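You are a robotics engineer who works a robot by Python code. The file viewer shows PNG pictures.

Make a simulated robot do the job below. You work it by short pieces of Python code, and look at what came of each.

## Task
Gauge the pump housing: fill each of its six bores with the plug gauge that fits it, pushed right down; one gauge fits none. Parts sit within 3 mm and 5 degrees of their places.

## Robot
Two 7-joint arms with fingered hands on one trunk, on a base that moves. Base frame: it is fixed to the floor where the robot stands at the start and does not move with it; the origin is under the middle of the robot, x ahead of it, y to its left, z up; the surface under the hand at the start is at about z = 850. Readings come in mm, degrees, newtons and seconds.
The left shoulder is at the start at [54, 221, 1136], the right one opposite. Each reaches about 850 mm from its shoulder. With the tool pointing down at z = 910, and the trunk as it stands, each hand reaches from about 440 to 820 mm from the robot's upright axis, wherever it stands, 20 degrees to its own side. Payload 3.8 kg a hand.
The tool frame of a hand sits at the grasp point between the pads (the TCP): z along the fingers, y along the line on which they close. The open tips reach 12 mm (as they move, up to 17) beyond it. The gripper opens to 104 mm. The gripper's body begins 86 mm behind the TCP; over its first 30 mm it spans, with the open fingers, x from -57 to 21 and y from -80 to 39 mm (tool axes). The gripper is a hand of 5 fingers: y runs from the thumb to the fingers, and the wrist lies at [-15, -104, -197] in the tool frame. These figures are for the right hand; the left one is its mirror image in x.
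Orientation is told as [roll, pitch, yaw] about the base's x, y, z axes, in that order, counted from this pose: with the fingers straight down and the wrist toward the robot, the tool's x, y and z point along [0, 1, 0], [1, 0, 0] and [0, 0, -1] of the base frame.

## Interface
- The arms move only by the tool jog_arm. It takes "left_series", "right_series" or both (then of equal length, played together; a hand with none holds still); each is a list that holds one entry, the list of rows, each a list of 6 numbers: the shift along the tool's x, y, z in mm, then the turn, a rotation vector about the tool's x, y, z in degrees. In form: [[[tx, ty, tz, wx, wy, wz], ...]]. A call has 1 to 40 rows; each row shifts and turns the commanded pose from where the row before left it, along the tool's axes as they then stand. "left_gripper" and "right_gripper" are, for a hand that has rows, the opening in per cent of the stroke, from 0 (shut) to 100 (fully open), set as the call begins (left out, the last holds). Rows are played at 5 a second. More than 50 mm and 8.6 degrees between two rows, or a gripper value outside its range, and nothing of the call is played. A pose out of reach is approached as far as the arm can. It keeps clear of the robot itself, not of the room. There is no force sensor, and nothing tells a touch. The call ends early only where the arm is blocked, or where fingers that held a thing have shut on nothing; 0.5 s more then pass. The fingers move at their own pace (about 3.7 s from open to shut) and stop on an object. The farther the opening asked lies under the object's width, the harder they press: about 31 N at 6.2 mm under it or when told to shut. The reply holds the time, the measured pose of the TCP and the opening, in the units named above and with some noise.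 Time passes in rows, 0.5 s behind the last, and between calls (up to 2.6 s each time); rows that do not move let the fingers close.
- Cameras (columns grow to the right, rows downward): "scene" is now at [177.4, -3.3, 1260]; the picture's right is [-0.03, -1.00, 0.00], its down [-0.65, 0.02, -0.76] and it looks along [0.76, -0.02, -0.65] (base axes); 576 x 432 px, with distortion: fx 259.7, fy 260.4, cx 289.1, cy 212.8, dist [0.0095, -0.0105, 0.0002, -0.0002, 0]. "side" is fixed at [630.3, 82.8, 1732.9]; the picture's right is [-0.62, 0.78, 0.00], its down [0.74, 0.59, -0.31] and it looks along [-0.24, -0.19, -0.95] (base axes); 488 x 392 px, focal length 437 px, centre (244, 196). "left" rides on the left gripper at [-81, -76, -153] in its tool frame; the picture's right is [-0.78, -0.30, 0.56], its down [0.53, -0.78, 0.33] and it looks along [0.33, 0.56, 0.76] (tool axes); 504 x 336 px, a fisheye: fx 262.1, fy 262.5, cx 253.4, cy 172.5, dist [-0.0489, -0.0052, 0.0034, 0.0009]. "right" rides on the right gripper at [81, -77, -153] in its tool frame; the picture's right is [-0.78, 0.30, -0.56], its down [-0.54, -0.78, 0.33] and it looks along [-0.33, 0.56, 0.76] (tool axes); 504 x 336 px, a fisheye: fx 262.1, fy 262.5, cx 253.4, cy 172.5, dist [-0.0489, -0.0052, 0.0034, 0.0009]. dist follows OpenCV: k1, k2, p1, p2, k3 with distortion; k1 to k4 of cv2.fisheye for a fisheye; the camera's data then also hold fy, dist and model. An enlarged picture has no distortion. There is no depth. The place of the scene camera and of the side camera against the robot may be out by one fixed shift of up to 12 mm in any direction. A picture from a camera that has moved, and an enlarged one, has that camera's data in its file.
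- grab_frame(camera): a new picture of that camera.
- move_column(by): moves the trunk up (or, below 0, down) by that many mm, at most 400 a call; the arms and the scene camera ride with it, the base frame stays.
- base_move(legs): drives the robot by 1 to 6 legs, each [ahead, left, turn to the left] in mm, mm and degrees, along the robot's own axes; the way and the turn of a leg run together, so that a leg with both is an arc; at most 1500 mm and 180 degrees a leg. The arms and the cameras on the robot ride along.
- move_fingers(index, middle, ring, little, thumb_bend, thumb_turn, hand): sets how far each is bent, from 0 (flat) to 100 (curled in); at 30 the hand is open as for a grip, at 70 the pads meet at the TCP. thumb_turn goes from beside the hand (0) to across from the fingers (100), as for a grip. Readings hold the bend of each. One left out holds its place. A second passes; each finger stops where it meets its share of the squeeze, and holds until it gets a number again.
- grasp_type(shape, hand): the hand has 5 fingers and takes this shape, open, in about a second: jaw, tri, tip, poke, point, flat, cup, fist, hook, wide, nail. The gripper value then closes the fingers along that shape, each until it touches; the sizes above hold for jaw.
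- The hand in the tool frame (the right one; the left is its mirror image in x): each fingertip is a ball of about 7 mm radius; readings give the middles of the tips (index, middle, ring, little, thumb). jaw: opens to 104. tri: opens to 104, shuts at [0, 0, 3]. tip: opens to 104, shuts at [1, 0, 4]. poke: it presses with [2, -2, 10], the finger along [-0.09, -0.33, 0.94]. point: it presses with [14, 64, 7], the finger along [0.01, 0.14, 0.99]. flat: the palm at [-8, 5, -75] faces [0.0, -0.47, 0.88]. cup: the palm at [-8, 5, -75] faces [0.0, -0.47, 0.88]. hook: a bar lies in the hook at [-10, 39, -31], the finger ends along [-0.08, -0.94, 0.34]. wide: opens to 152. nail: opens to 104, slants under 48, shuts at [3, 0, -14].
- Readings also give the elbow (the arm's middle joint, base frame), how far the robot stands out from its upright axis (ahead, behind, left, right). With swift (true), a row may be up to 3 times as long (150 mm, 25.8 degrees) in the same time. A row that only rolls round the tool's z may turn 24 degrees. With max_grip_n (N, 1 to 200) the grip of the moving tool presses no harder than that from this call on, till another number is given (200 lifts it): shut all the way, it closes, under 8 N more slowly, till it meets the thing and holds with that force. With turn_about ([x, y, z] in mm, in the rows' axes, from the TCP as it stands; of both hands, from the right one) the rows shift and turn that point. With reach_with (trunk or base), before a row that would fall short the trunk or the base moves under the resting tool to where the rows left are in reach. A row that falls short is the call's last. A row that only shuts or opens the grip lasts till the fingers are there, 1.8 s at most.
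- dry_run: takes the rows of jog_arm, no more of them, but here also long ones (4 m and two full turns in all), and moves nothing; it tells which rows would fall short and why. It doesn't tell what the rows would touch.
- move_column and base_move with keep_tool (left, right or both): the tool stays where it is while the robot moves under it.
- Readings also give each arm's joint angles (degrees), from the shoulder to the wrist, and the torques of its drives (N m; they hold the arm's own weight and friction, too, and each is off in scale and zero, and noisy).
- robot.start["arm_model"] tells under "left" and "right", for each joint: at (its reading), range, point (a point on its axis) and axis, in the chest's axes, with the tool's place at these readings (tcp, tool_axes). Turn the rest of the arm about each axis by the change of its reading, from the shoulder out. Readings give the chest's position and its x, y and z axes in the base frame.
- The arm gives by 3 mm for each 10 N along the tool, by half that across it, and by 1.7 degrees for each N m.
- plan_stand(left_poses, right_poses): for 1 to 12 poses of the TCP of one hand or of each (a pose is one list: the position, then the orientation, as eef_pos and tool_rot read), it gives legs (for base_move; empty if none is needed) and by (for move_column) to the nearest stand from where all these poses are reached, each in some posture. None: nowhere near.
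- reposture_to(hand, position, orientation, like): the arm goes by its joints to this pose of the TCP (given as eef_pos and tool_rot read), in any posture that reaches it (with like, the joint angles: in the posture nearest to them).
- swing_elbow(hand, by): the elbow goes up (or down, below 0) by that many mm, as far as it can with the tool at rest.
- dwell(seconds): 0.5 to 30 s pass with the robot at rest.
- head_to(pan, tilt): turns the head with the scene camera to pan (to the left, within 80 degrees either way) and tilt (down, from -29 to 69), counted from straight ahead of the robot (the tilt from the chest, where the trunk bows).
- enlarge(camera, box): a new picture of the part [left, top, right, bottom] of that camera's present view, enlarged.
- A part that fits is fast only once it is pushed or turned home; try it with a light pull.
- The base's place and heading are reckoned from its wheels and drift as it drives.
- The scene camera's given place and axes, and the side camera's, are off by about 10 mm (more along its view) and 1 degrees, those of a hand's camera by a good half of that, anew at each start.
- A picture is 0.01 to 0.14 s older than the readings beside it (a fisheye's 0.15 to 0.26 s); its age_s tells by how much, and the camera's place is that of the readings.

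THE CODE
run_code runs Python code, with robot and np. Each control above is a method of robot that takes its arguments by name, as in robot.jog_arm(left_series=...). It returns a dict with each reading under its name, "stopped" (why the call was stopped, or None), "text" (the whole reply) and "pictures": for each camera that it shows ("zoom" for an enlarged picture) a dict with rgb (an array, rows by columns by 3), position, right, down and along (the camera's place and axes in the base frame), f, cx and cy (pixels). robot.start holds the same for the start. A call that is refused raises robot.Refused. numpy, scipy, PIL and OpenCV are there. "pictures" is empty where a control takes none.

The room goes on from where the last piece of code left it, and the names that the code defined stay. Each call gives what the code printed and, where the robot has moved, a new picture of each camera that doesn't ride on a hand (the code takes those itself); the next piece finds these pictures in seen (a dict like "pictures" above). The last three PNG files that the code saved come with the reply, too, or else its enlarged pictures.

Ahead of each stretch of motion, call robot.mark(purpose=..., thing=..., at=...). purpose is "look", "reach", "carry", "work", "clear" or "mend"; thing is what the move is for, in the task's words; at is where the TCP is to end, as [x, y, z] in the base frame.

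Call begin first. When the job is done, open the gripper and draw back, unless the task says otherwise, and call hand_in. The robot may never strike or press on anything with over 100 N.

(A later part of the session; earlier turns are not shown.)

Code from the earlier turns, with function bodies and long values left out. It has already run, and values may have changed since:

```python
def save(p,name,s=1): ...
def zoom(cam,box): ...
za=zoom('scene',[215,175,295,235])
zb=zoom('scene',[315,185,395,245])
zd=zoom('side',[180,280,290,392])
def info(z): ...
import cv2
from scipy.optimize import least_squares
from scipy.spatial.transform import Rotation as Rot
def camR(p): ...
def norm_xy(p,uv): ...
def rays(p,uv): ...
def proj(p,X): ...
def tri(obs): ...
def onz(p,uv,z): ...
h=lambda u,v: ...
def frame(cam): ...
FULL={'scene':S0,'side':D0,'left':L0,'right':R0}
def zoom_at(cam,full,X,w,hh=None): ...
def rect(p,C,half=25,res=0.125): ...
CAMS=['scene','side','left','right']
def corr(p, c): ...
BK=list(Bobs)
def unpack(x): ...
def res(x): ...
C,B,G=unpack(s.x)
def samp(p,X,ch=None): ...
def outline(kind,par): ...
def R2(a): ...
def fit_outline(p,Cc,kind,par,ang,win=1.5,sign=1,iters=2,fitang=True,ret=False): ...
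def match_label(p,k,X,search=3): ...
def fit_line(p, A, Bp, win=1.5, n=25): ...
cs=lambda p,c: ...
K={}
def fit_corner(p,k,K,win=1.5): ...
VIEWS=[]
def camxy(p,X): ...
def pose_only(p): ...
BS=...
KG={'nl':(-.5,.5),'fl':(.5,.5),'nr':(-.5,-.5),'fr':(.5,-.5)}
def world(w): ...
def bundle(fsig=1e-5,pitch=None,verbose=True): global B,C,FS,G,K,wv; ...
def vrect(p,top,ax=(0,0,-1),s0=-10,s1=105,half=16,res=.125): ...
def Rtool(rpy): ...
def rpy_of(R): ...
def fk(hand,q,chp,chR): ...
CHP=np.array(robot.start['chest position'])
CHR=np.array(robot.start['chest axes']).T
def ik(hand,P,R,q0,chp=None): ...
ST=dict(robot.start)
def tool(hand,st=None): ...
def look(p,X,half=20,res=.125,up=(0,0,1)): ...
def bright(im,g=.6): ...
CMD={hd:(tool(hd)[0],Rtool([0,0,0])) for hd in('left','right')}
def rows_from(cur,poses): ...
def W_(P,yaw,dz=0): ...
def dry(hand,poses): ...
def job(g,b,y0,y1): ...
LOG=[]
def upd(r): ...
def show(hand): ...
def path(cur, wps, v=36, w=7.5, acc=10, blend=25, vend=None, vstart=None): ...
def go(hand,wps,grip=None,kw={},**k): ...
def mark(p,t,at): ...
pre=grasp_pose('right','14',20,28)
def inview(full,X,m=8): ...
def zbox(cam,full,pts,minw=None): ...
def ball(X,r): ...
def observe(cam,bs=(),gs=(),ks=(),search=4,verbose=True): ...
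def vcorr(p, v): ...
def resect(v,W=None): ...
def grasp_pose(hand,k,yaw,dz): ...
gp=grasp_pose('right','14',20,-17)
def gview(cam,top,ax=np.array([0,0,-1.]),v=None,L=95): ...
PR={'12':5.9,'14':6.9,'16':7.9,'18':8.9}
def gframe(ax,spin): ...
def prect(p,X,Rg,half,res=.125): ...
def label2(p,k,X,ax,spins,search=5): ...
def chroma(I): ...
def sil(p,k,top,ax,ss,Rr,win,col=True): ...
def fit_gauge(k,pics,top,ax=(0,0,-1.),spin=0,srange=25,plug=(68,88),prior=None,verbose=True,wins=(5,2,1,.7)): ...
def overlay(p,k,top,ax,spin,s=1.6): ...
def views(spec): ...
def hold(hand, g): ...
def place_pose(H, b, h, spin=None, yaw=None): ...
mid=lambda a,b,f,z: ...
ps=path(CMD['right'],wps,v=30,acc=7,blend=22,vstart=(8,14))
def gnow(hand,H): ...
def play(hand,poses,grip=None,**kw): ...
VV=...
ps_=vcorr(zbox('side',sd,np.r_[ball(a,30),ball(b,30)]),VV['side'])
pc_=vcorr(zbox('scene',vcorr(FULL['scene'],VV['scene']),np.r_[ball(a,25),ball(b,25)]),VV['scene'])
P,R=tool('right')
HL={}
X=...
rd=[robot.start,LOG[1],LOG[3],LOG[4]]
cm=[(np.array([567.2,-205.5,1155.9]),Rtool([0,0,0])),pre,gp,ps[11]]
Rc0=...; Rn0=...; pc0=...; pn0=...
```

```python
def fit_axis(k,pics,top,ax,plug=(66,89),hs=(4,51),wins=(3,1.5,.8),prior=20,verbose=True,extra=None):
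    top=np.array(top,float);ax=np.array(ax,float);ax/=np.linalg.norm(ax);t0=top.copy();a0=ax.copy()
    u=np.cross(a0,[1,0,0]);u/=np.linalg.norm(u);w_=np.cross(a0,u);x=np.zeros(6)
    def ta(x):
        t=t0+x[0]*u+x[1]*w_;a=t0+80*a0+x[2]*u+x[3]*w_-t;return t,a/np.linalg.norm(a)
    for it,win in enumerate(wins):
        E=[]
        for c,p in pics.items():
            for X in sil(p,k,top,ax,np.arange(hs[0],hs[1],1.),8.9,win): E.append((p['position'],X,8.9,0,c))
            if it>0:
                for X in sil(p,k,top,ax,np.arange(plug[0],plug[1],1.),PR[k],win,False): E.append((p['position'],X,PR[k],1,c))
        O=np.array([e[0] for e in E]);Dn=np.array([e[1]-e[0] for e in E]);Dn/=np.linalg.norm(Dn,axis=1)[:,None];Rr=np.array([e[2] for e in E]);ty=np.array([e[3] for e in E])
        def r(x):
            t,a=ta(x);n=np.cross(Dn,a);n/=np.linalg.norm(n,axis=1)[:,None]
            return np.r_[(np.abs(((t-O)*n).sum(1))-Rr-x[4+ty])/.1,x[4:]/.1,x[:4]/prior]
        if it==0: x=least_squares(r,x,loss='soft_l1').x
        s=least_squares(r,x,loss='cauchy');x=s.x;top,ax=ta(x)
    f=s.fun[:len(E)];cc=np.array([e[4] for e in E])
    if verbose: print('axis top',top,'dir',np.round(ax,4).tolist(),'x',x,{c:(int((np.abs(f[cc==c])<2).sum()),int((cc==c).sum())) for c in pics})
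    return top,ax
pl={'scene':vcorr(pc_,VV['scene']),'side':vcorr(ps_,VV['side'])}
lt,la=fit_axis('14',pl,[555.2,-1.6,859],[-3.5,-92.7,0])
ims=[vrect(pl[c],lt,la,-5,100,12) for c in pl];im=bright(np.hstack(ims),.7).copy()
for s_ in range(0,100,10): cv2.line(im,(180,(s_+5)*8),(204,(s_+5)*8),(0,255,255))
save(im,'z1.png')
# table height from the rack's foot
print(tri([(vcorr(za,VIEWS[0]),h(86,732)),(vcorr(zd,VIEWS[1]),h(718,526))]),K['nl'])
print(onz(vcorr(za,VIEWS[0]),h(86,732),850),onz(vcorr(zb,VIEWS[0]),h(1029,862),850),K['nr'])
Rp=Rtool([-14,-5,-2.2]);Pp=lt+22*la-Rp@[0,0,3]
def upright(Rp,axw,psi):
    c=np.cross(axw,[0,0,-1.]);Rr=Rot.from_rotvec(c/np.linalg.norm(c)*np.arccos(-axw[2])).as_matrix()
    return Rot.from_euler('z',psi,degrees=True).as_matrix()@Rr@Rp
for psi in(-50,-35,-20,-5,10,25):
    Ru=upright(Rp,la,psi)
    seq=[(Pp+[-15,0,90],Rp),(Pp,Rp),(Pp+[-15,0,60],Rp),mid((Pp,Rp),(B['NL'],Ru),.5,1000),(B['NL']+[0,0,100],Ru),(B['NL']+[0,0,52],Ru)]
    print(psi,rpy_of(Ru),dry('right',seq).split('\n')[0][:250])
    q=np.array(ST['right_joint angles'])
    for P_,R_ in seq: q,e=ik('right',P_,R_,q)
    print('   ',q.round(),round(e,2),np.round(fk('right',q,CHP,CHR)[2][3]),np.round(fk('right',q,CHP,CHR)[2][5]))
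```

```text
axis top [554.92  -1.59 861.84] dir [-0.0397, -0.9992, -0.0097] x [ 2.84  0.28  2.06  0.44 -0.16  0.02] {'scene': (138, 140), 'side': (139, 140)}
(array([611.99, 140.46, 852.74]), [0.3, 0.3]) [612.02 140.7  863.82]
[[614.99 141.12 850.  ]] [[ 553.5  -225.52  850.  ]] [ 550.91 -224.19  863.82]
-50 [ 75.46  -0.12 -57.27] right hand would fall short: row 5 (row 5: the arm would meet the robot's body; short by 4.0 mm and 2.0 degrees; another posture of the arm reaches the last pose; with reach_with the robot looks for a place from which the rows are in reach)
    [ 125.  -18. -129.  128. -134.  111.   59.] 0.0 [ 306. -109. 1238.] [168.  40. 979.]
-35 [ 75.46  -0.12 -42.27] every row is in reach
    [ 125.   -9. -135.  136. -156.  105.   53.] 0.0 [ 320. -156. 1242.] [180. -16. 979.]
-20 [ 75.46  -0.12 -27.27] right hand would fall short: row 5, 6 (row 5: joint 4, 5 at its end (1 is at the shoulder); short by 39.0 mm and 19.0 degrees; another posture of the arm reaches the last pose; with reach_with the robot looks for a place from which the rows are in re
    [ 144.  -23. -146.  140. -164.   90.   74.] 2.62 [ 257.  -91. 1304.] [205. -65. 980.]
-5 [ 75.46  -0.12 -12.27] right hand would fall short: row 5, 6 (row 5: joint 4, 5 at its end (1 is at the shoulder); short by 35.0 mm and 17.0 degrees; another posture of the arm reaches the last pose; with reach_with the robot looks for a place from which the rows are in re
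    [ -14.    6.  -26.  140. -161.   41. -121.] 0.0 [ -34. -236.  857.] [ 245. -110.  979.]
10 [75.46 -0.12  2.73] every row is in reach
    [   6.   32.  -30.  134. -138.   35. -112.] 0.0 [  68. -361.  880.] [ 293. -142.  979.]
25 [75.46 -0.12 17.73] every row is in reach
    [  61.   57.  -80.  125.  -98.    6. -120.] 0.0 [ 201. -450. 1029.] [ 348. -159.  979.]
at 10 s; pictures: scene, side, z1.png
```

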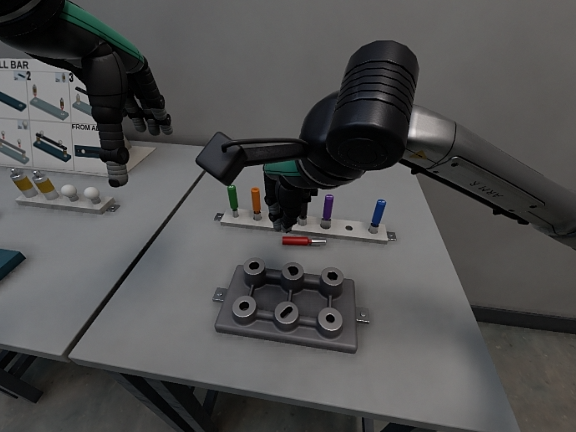

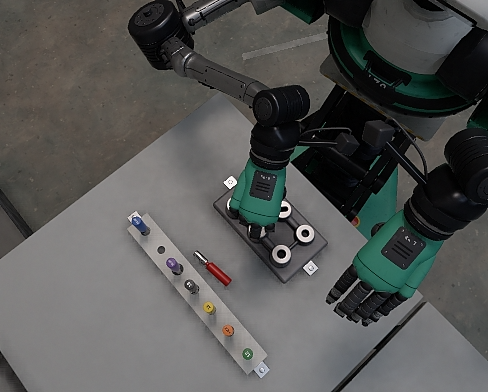

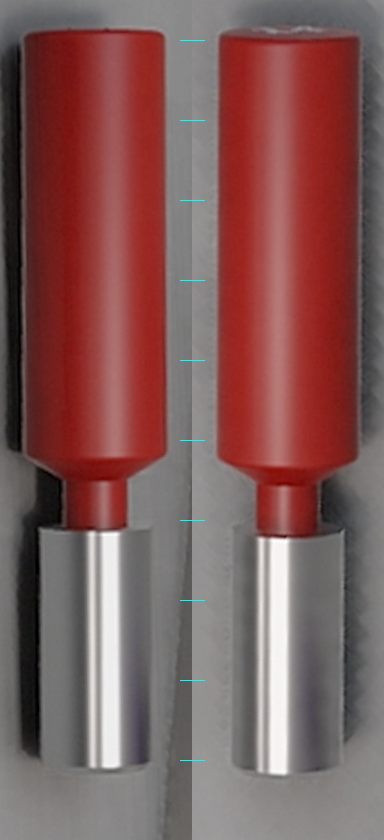

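```python
LG=92.3
ltop=lt-1.1*la
Rp=Rtool([-13.5,-5,-2.3]);GX=np.array([1.2,-1.35,1.7]);Pp=ltop+24*la-Rp@GX
print(Pp,Rp.T@la)
mark('mend','plug gauge 14',Pp)
ps=path(CMD['right'],[(Pp+[-22,0,95],Rp),(Pp+[-5,0,24],Rp)],v=30,acc=8,blend=30);print(len(ps),dry('right',ps))
r=play('right',ps,grip=26,max_grip_n=8);print(ST['right_fingertips'],ST['right_bend'],ST['right_joint angles'])
OG=['12','HEX','16','18','SLOT','FLAT']
VV=views({'scene':(BK,OG,['nl','nr']),'side':(BK,OG,list(KG)),'right':(BK,OG,['nl','nr']),'left':(BK,OG,['nl','nr'])})
def tipviews(hand,VV,X,half=45,res=.125,tips=(0,1,4),off=(1.7,-.7,-1.9)):
    P,R=CMD[hand];out={};ims=[]
    for c,vv in VV.items():
        q=look(vcorr(zbox(c,vcorr(FULL[c],vv),np.r_[ball(X-[0,0,half*.5],half),ball(X+[0,0,half*.5],half)]),vv),X,half,res,up=(1,0,0) if c=='side' else (0,0,1));out[c]=q;im=bright(q['rgb'],.7).copy()
        for i in tips:
            Y=P+R@(np.array(ST[hand+'_fingertips'][i])+off);u,v=proj(q,Y)[0];cv2.circle(im,(int(round(u)),int(round(v))),int(6.7*q['f']/np.linalg.norm(Y-q['position'])),(0,255,255))
        ims.append(im)
    return out,ims
TV,ims=tipviews('right',VV,Pp+[0,0,20])
save(np.hstack(ims[:2]),'z1.png');save(np.hstack(ims[2:]),'z2.png')
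```

```text
[555.16 -25.29 863.66] [-0.97 -0.    0.24]
11 every row is in reach
right fingertips at the last pose, as now bent (base frame): [[553.0, -18.0, 883.0], [554.0, -36.0, 887.0], [537.0, -36.0, 953.0], [535.0, -45.0, 961.0], [546.0, -26.0, 886.0]]
right t 13.2 pos [550.7 -25.  887.4] rot [-13.3, -5.3, -2.2] | cmd [550.16 -25.29 887.66] [-13.5  -5.   -2.3] | d [ 0.54  0.29 -0.26] w 27.3 stopped None
[[8.6, 20.0, 3.5], [-8.5, 19.6, 4.0], [-25.1, -6.5, -55.0], [-35.7, -7.9, -61.9], [-0.1, -21.6, 3.3]] [59.0, 60.0, 95.0, 97.0, 59.0, 100.0] [87.4, 22.0, -87.9, 99.7, -144.7, 93.3, -105.3]
resect scene 8 [-0.15 -0.15 -0.17 -0.    0.02 -0.01] cost 1.2
resect side 13 [ 0.04 -0.    0.06  0.    0.   -0.  ] cost 1.3
resect right 4 [ 0.3   0.24  0.03 -0.01  0.08 -0.1 ] cost 0.7
resect left 12 [-0.04 -0.06  0.01  0.   -0.02  0.01] cost 5.1
at 13 s; pictures: scene, side, z1.png, z2.png
```

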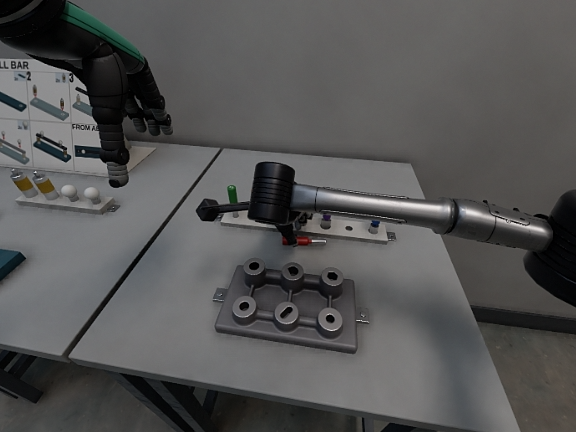

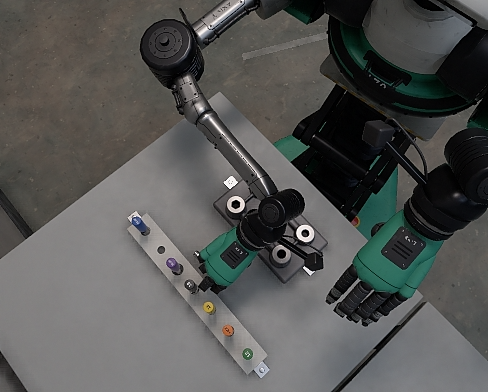

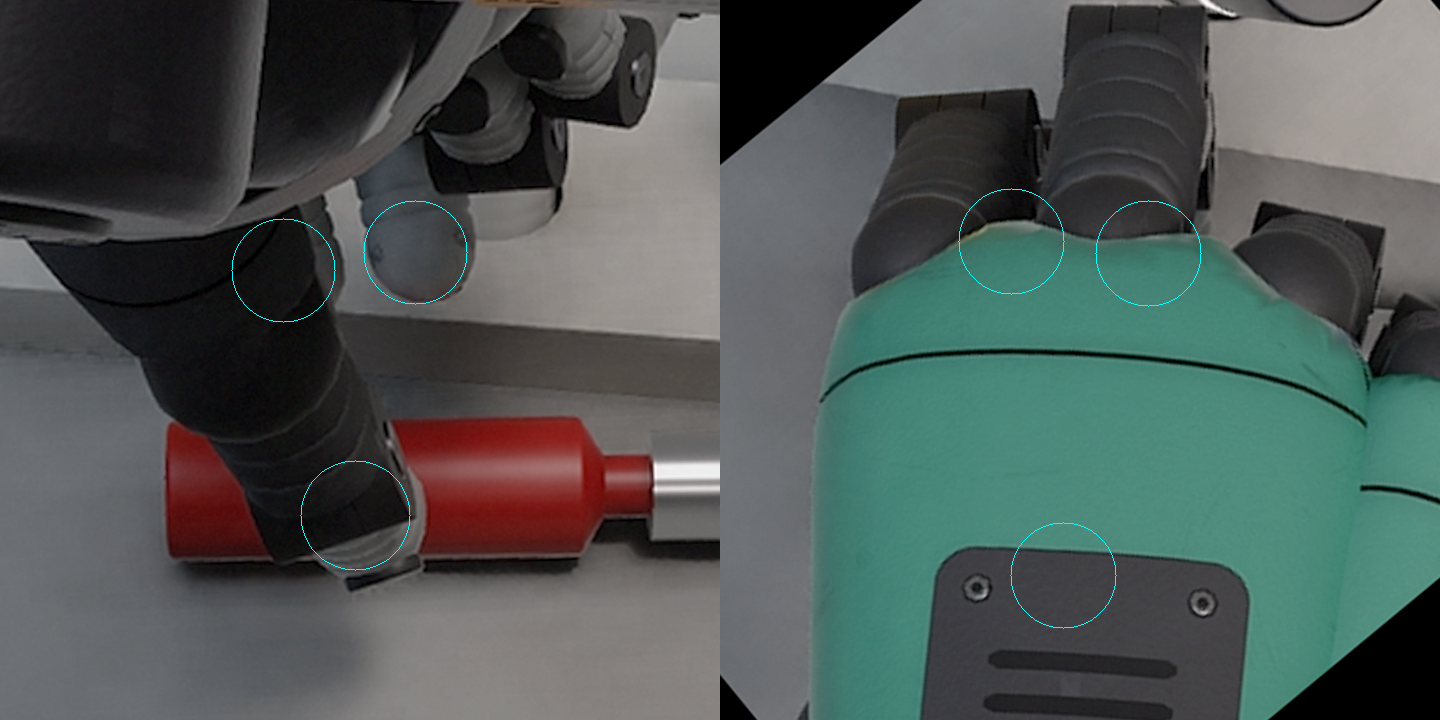

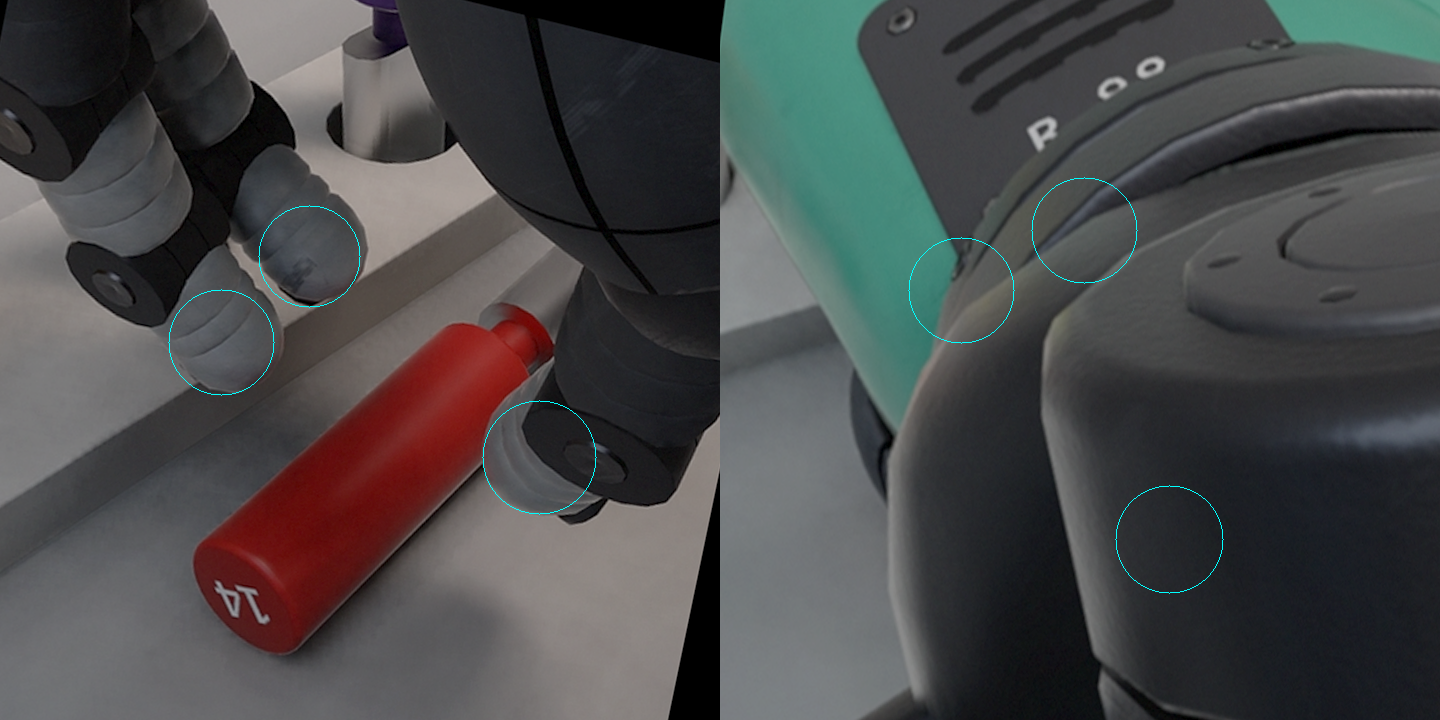

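```python
Pc,Rc=CMD['right']
for nm,o in {'i':[(290,264),(229,340)],'m':[(420,245),(315,250)],'t':[(366,520),(542,457)]}.items():
    X,e=tri([(TV[c],uv) for c,uv in zip(['scene','right'],o)]);print(nm,X,Rc.T@(X-Pc),e)
def handpose(hand,v):
    q=vcorr({},v);Rt=camR(q)@CT[hand][1].T;return q['position']-Rt@CT[hand][0],Rt
# camera in the commanded tool frame, from the two views at the rack
qs=[(vcorr({},VIEWS[4]),pre),(vcorr({},VIEWS[5]),gp)]
CT={'right':(np.mean([c[1].T@(q['position']-c[0]) for q,c in qs],0),Rot.from_matrix([c[1].T@camR(q) for q,c in qs]).mean().as_matrix())}
Pt,Rt=handpose('right',VV['right']);print('true-cmd',Pt-Pc,rpy_of(Rt))
low=(Pp+[-2,0,-.3],Rp)
r=go('right',[(Pp+[-2,0,13],Rp),low],v=8,acc=4,blend=4)
VV=views({'scene':(BK,[],['nl','nr']),'right':(BK,OG,['nl','nr'])})
Pt,Rt=handpose('right',VV['right']);print('true-cmd',Pt-low[0],rpy_of(Rt),ST['right_fingertips'])
TV,ims=tipviews('right',VV,Pp)
save(np.hstack(ims[:2]),'z1.png')
```

```text
i [569.67 -17.19 886.06] [ 9.39 18.96  1.1 ] [0.6, 0.6]
m [568.27 -33.66 890.13] [-7.62 18.58  0.95] [0.3, 0.3]
t [528.36 -24.48 882.8 ] [  0.62 -22.15   2.88] [0.1, 0.1]
true-cmd [-0.43 -1.4  -0.16] [-13.47  -5.37  -2.24]
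right t 14.5 pos [552.8 -24.8 864.7] rot [-13.3, -5.3, -2.2] | cmd [553.16 -25.29 863.36] [-13.5  -5.   -2.3] | d [-0.36  0.49  1.34] w 27.3 stopped None
resect scene 6 [-0.01  0.04 -0.06  0.02  0.01  0.01] cost 0.5
resect right 1 [ 0.79 -0.29  0.31  0.01  0.14  0.11] cost 1.8
true-cmd [ 0.17 -1.13  1.72] [-13.45  -5.38  -2.34] [[8.6, 20.0, 3.5], [-8.5, 19.6, 4.0], [-25.1, -6.5, -55.0], [-35.7, -7.9, -61.9], [-0.1, -21.6, 3.3]]
at 14 s; pictures: scene, side, z1.png
```

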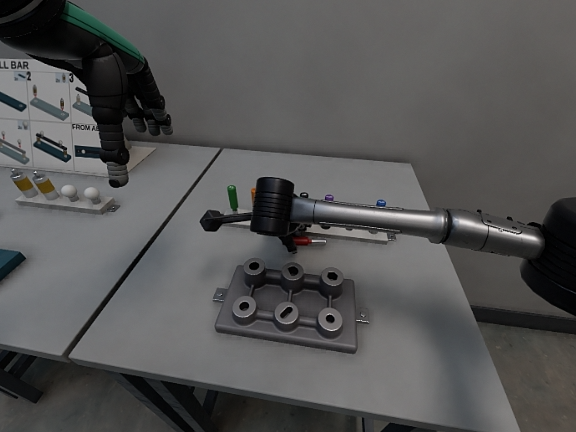

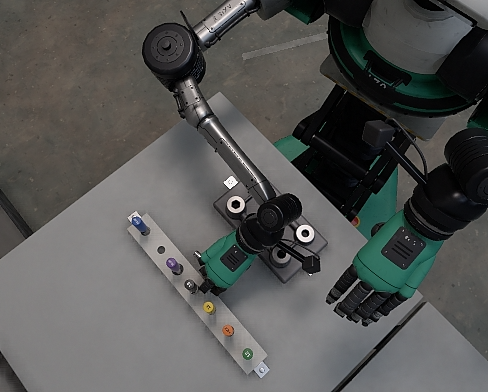

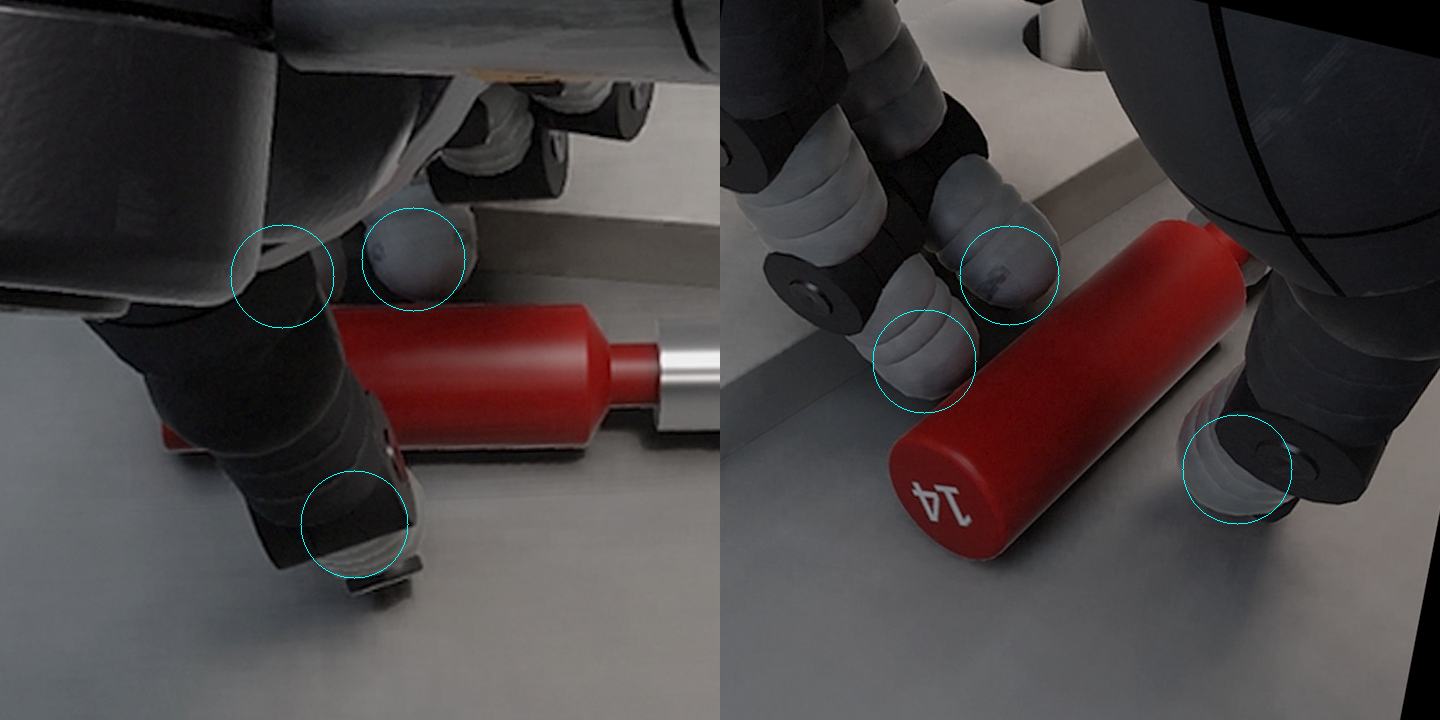

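```python
t2,a2=fit_axis('14',{'right':TV['right']},ltop,la,plug=(0,0),prior=.7)
t3,a3=fit_axis('14',{'scene':TV['scene']},ltop,la,plug=(0,0),hs=(30,51),prior=.7)
d=(t2+24*a2)-(ltop+24*la);print('gauge as seen by the hand camera is off by',d,'by scene',(t3+40*a3)-(ltop+40*la))
q=dict(TV['right']);q['position']=q['position']-d
for nm,o in {'m':[(420,250),(1008-720,259)],'t':[(364,526),(1236-720,462)]}.items():
    X,e=tri([(TV['scene'],o[0]),(q,o[1])]);print(nm,X,Rp.T@(X-ltop-24*la),e)
print(ST['right_joint torques'],LOG[-2]['right_joint torques'])
save(np.hstack([bright(look(TV['scene'],Pp+[-23,0,-3],15,.05)['rgb'],.5),bright(look(TV['right'],Pp+[18,0,-1],20,.05*4/3)['rgb'],.5)]),'z1.png')
```

```text
axis top [552.94  -0.45 865.85] dir [-0.0067, -0.9981, -0.0606] x [ 4.01  2.03 -0.08 -0.61 -0.31  0.  ] {'right': (91, 94)}
axis top [555.34  -0.51 862.29] dir [-0.0428, -0.999, -0.0146] x [ 0.44 -0.38  0.05 -0.13 -0.12  0.  ] {'scene': (39, 42)}
gauge as seen by the hand camera is off by [-1.24  0.07  2.79] by scene [ 0.25 -0.01  0.24]
m [573.76 -34.11 863.79] [-8.69 20.24  1.66] [0.2, 0.2]
t [533.27 -24.51 856.71] [ -0.13 -21.08   3.19] [0.2, 0.2]
[10.25, -0.64, 9.15, 1.11, -0.45, 0.01, -0.1] [10.42, 0.14, 9.4, 1.51, -0.61, 0.02, -0.03]
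at 14 s; pictures: z1.png
```

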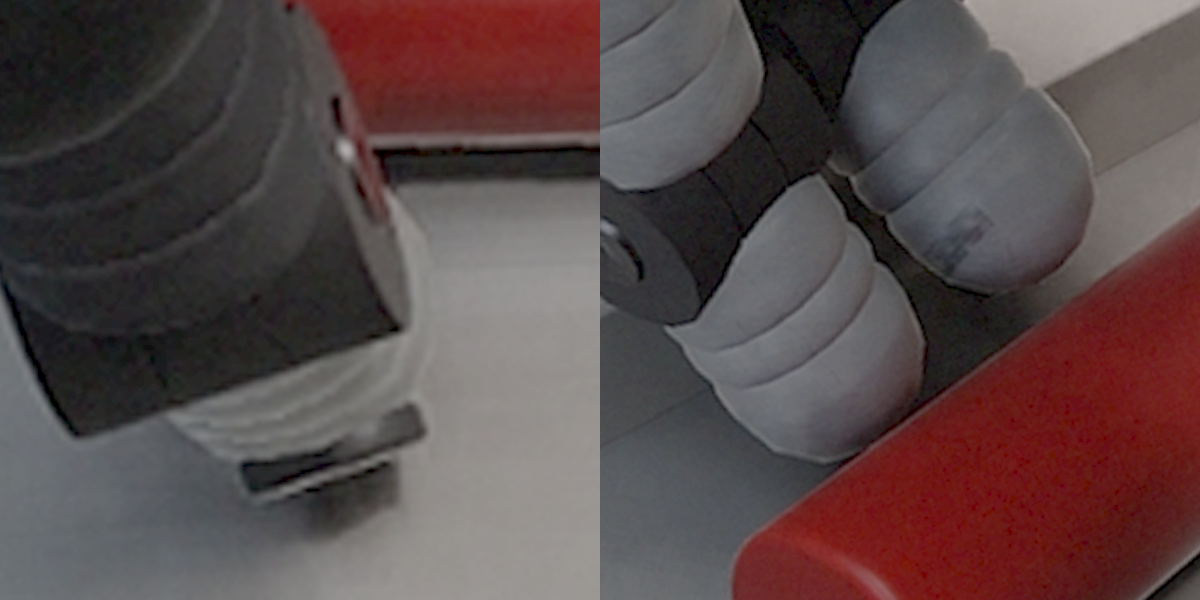

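```python
def raw(hand,box=None):
    z=zoom(hand,box or ([190,165,310,285] if hand=='right' else [197,165,317,285]));return z
def tframe(z,hand):
    # hand-camera picture in the tool frame
    q=dict(z);q['position']=CT[hand][0];q['right'],q['down'],q['along']=CT[hand][1].T;return q
r=play('right',[(Pp+[-1.2,0,-.5],Rp),(Pp+[-.5,0,-.5],Rp)]+[(Pp+[-.5,0,-.5],Rp)]*3,grip=12,max_grip_n=8);print(ST['right_fingertips'],ST['right_bend'])
ra=raw('right')
save(bright(ra['rgb'],.7),'z1.png',1.5)
```

```text
right t 16.6 pos [554.1 -25.5 864.5] rot [-13.3, -5.3, -2.2] | cmd [554.66 -25.29 863.16] [-13.5  -5.   -2.3] | d [-0.56 -0.21  1.34] w 13.5 stopped None
[[9.1, 13.1, 4.1], [-8.7, 13.4, 3.6], [-24.9, -6.6, -63.8], [-36.8, -5.7, -68.9], [0.3, -14.6, 3.0]] [65.0, 66.0, 100.0, 100.0, 64.0, 100.0]
at 17 s; pictures: scene, side, z1.png
```

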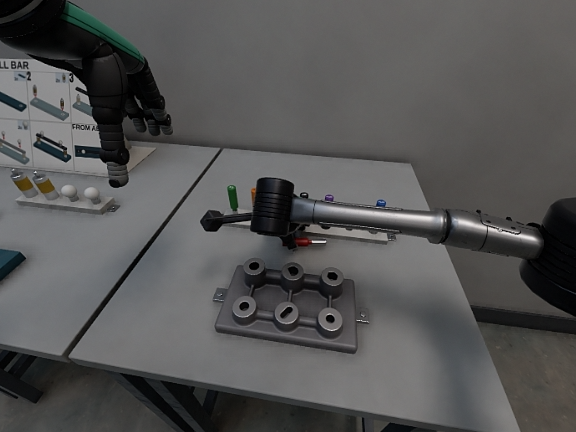

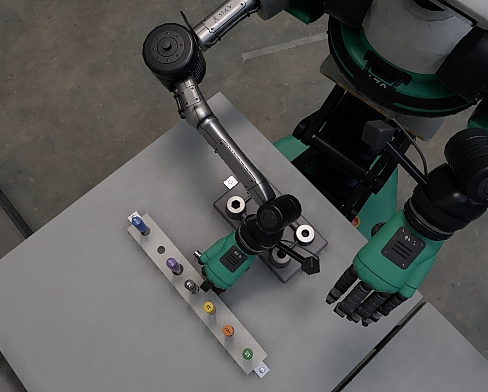

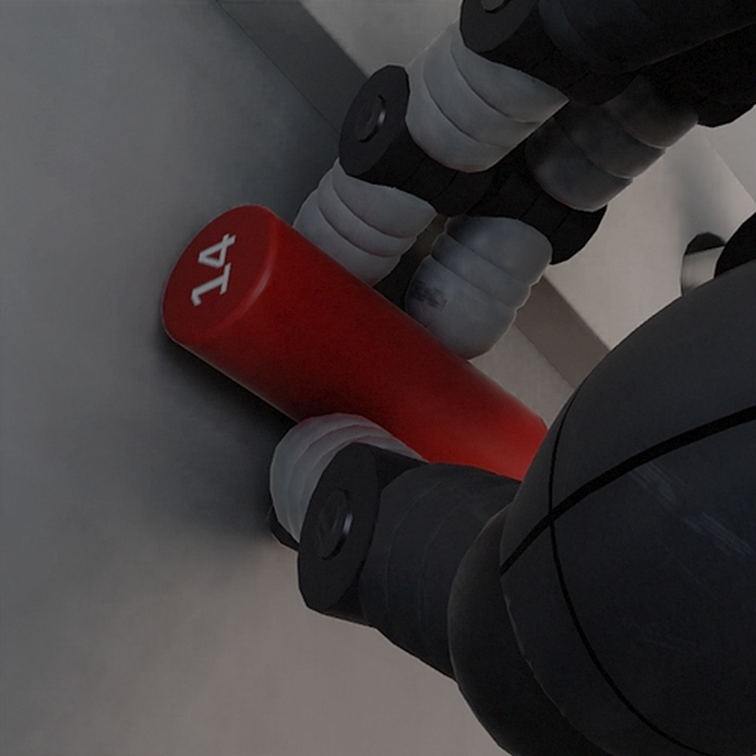

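```python
VV=views({'scene':(BK,[],['nl','nr']),'side':(BK,OG,list(KG))})
def cmdpic(z,hand,pose=None):
    P,R=pose or CMD[hand];q=dict(z);q['position']=P+R@CT[hand][0];q['right'],q['down'],q['along']=(R@CT[hand][1]).T;return q
pics={c:gview(c,ltop,la,v=VV[c]) for c in VV}
t4,a4=fit_axis('14',pics,ltop,la,hs=(32,51),wins=(2,1.5,.8),prior=5)
print('at grip',t4+24*a4,'tip',t4+92*a4)
for i,c in enumerate(pics): save(bright(pics[c]['rgb'],.7),'z%d.png'%(i+1),1.8)
```

```text
resect scene 6 [-0.01  0.04 -0.04  0.02  0.01  0.01] cost 0.6
resect side 13 [ 0.04 -0.01  0.06  0.    0.   -0.  ] cost 1.3
axis top [557.08  -0.52 856.25] dir [-0.0734, -0.9959, 0.0529] x [-5.59 -2.12 -0.58  0.59 -0.18 -0.09] {'scene': (68, 83), 'side': (15, 32)}
at grip [555.32 -24.42 857.52] tip [550.33 -92.14 861.12]
at 17 s; pictures: z1.png, z2.png
```

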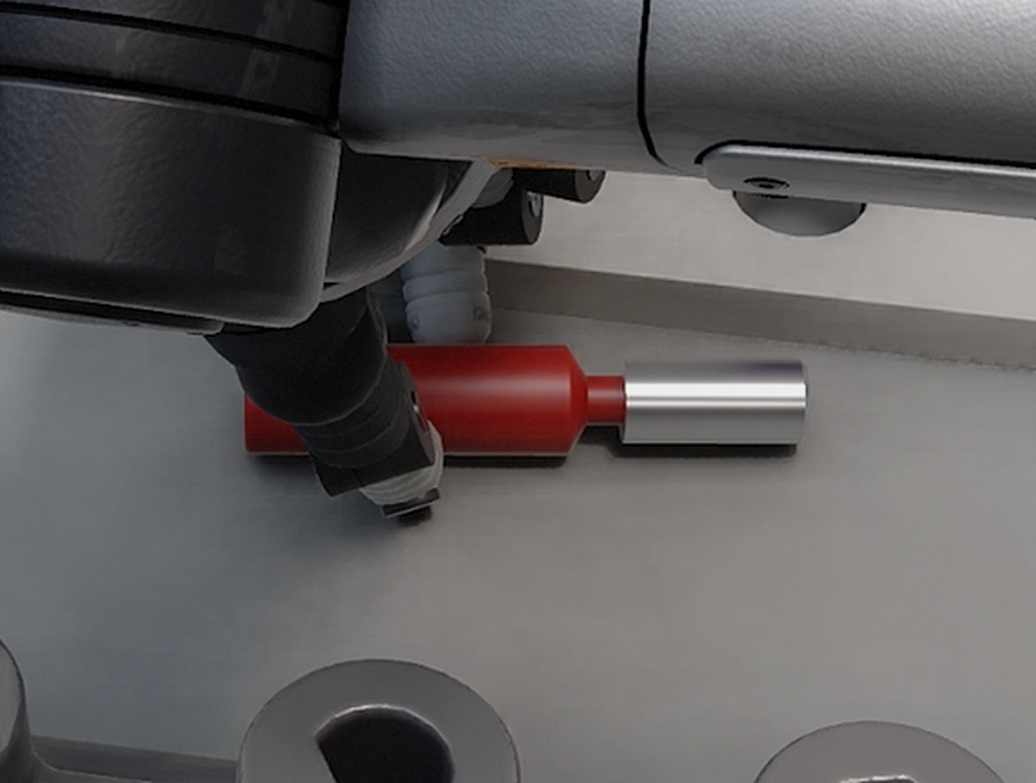

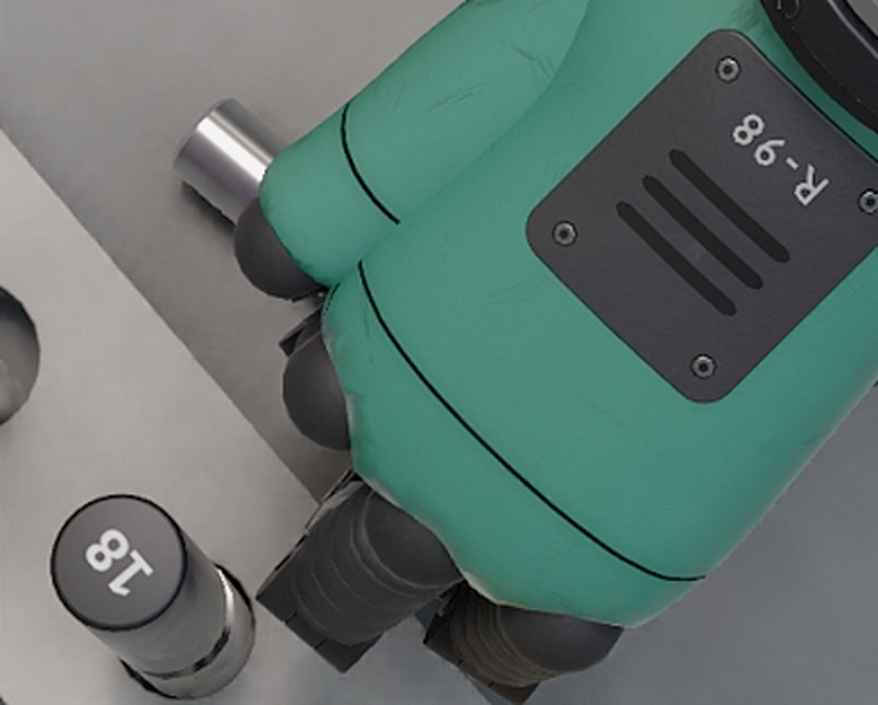

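```python
def observe(cam,bs=(),gs=(),ks=(),search=4,verbose=True,thr=.8):
    full=frame(cam)
    if cam in CT: # start from the commanded pose, which is truer than the told one
        q=cmdpic({},cam);Rc_=camR(q)@Rot.from_rotvec(np.radians(C[cam][3:])).as_matrix().T
        full['position']=q['position']-Rc_@C[cam][:3];full['right'],full['down'],full['along']=Rc_.T
    FULL[cam]=full;v=dict(cam=cam,pose=pose_only(full));fc=vcorr(full,v);ob=[]
    for k in gs:
        if not inview(fc,G[k]): continue
        p=vcorr(zbox(cam,fc,ball(G[k],18)),v);f=match_label(p,k,G[k],search)
        if verbose: print('G',k,None if f[0] is None else f[0]-G[k],round(f[1],2))
        if f[1]>thr: ob.append((('G',k),camxy(p,f[0]),.06))
    for k in bs:
        if not inview(fc,B[k]): continue
        p=vcorr(zbox(cam,fc,ball(B[k],20)),v);f=fit_outline(p,B[k],*BS[k],win=search*.6,iters=4,fitang=False)
        if verbose and f: print('B',k,f[0]-B[k],np.round(f[2:],2))
        if f and f[3]<.3 and abs(f[2])<.7: ob.append((('B',k),camxy(p,f[0]),.15))
    for k in ks:
        if not inview(fc,K[k]): continue
        p=vcorr(zbox(cam,fc,ball(K[k],20)),v);f=fit_corner(p,k,K,search*.6)
        if verbose and f[0] is not None: print('K',k,f[0]-K[k],round(f[1],2))
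        if f[1]<.12: ob.append((('K',k),camxy(p,f[0]),.1))
    v['obs']=ob;return v
v=resect(observe('right',BK,OG,list(KG),search=6));Pt,Rt=handpose('right',v);print(Pt-CMD['right'][0],rpy_of(Rt))
save(bright(FULL['right']['rgb'],.7),'z1.png',2)
save(overlay(cmdpic(ra,'right'),'14',np.array([551.9,-.5,861.8]),np.array([-.017,-.9998,-.0097]),0,2),'z2.png')
```

```text
G HEX [-3.79  2.96  0.  ] 0.88
G 16 [-3.29  4.97  0.  ] 0.9
G 18 [-5.31  3.58  0.  ] -0.08
G SLOT [ 2.72 -4.49  0.  ] 0.14
G FLAT [ 1.57 -1.67  0.  ] 0.16
K nl [-0.06  0.87  0.  ] 0.03
K nr [0.45 2.97 0.  ] 0.6
K fr [ 0.66 -2.7   0.  ] 2.37
resect right 3 [ 1.51  1.85 -1.52 -0.08  0.08  0.12] cost 9.7
[-2.22 -1.43  1.66] [-13.51  -5.06  -2.46]
at 17 s; pictures: z1.png, z2.png
```

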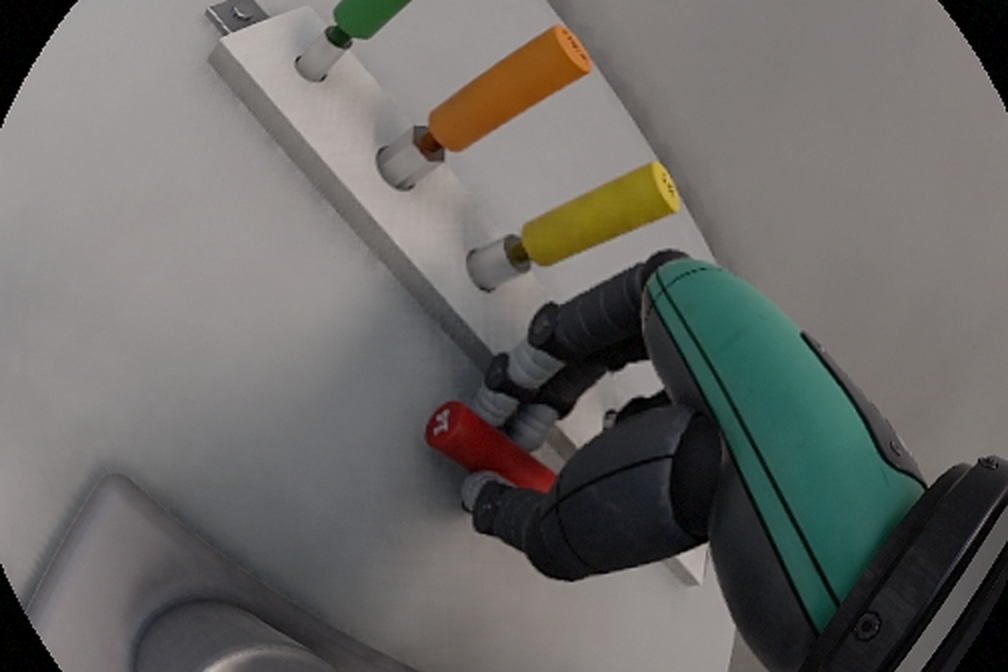

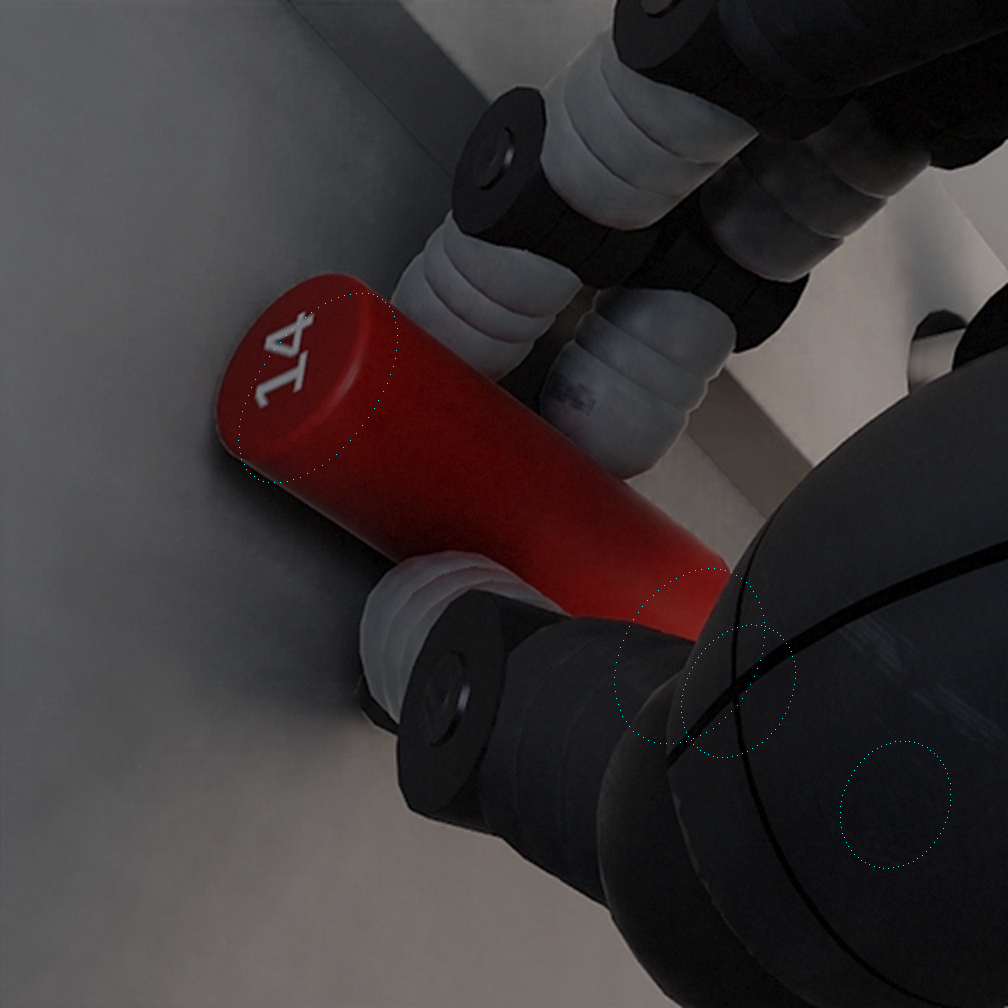

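```python
Pc,Rc=CMD['right'];mark('mend','plug gauge 14',Pc+[-3,0,10])
r=play('right',[(Pc+[0,0,3],Rc),(Pc+[-1.5,0,7],Rc),(Pc+[-3,0,10],Rc)]);print(ST['right_fingertips'],ST['right_bend'])
rb=raw('right')
def mix(a,b):
    A=bright(a['rgb'],.6).astype(float)@[.8,.1,.1];Bq=bright(b['rgb'],.6).astype(float)@[.8,.1,.1];return np.stack([A,Bq,Bq],-1).astype(np.uint8)
save(np.hstack([bright(rb['rgb'],.7),mix(ra,rb)]),'z1.png',1.5)
save(bright(gview('scene',ltop+[0,0,10],la)['rgb'],.7),'z2.png',1.8)
```

```text
right t 17.7 pos [550.5 -25.7 873.5] rot [-13.3, -5.3, -2.2] | cmd [551.66 -25.29 873.16] [-13.5  -5.   -2.3] | d [-1.16 -0.41  0.34] w 15.0 stopped None
[[9.1, 13.1, 4.1], [-9.0, 13.2, 2.3], [-25.2, -5.8, -59.1], [-37.2, -6.2, -66.4], [-0.2, -15.6, 3.3]] [65.0, 66.0, 98.0, 99.0, 64.0, 100.0]
at 18 s; pictures: scene, side, z1.png, z2.png
```

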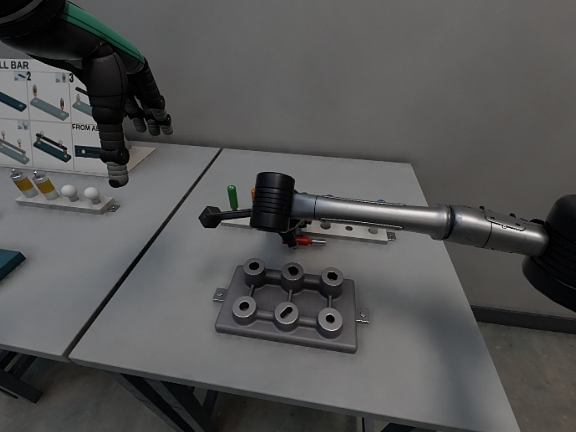

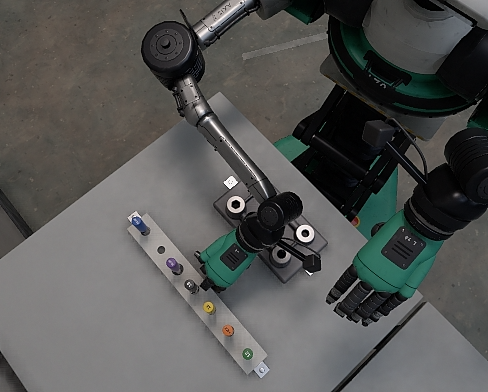

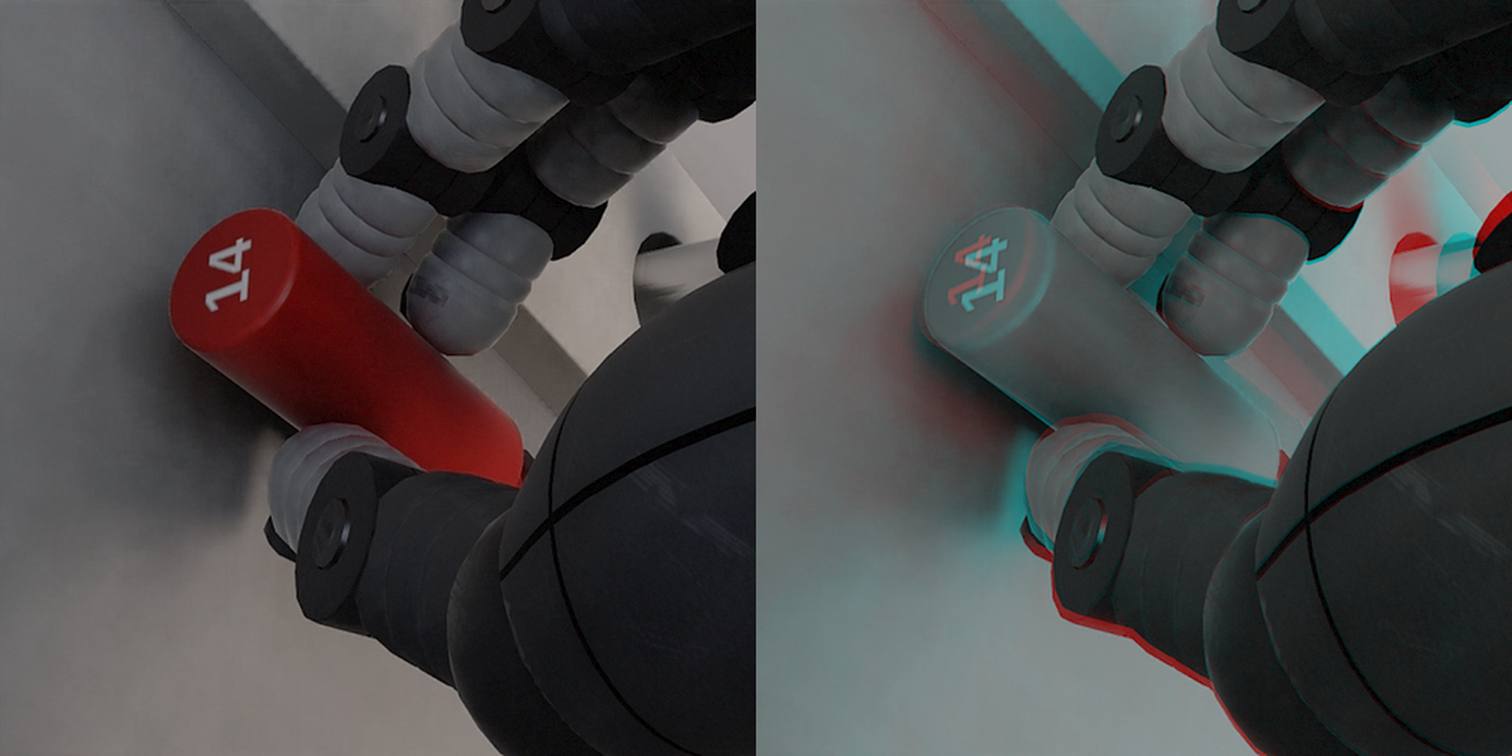

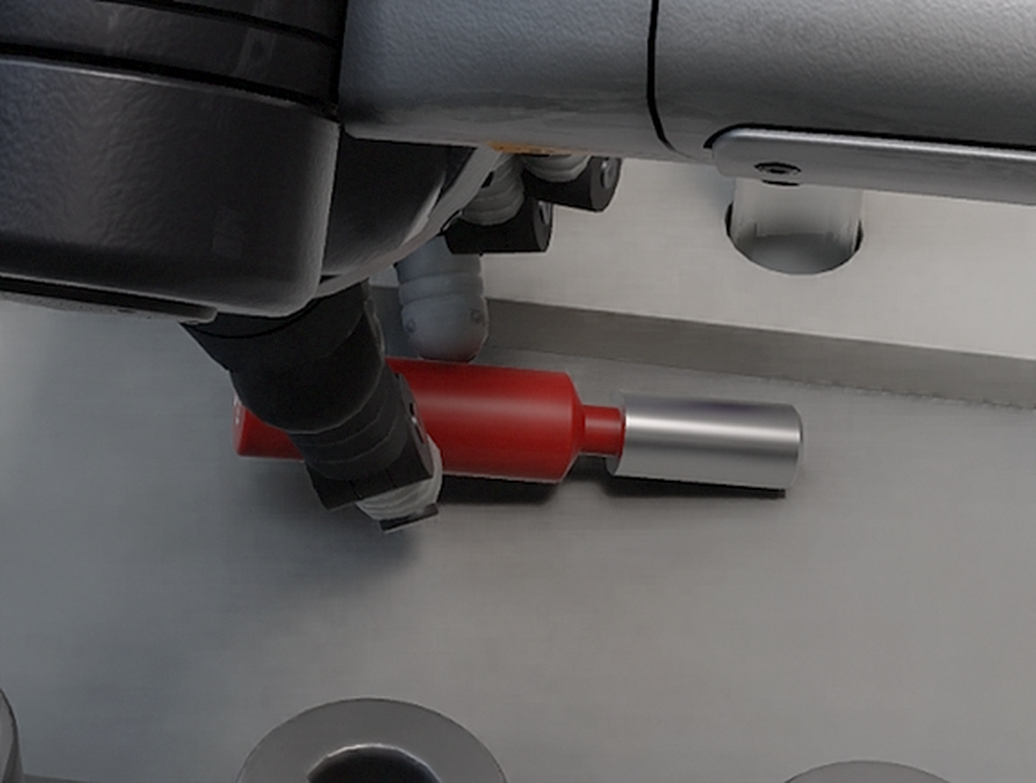

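```python
r=robot.dwell(seconds=1);upd(r);show('right');print(ST['right_fingertips'],ST['right_bend'])
rc=raw('right')
save(np.hstack([bright(rc['rgb'],.7),mix(rb,rc)]),'z1.png',1.5)
VV=views({'scene':(BK,[],['nl','nr']),'side':(BK,OG,list(KG))});VV['right']=resect(observe('right',BK,OG[:3],['nl'],search=6))
Pt,Rt=handpose('right',VV['right']);print(Pt-CMD['right'][0],rpy_of(Rt))
t0_=np.array([549,-1,872.]);a0_=np.array([0,-.99,-.14])
pics={c:gview(c,t0_,a0_,v=VV[c]) for c in VV}
t4,a4=fit_axis('14',pics,t0_,a0_,wins=(4,2,1,.8),prior=5)
print('in tool',Rt.T@(t4+24*a4-Pt),Rt.T@a4)
save(overlay(pics['scene'],'14',t4,a4,0),'z2.png');save(overlay(pics['right'],'14',t4,a4,0),'z3.png')
```

```text
right t 18.7 pos [550.5 -25.9 873.5] rot [-13.3, -5.3, -2.2] | cmd [551.66 -25.29 873.16] [-13.5  -5.   -2.3] | d [-1.16 -0.61  0.34] w 12.7 stopped None
[[8.1, 12.6, 3.6], [-7.6, 13.2, 2.5], [-24.9, -5.0, -63.9], [-36.0, -5.5, -68.8], [-0.2, -16.7, 3.3]] [65.0, 66.0, 100.0, 100.0, 65.0, 100.0]
resect scene 6 [-0.01  0.02 -0.14  0.02  0.01  0.01] cost 0.6
resect side 13 [ 0.05 -0.01  0.06  0.    0.   -0.  ] cost 1.4
G HEX [-1.41  2.76  0.  ] 0.92
G 16 [-1.12  3.7   0.  ] 0.95
K nl [0.15 1.8  0.  ] 0.02
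resect right 3 [ 1.4   1.65 -0.45 -0.14  0.1   0.11] cost 6.6
[-1.62 -1.94  1.  ] [-13.54  -5.02  -2.49]
axis top [548.34  -1.16 873.16] dir [-0.0103, -0.9932, -0.1157] x [ 1.17  0.66  3.13  1.49 -0.03 -0.08] {'scene': (61, 101), 'side': (19, 49), 'right': (63, 79)}
in tool [ 2.92 -2.36  2.98] [-0.94  0.02  0.35]
at 19 s; pictures: scene, side, z1.png, z2.png, z3.png
```

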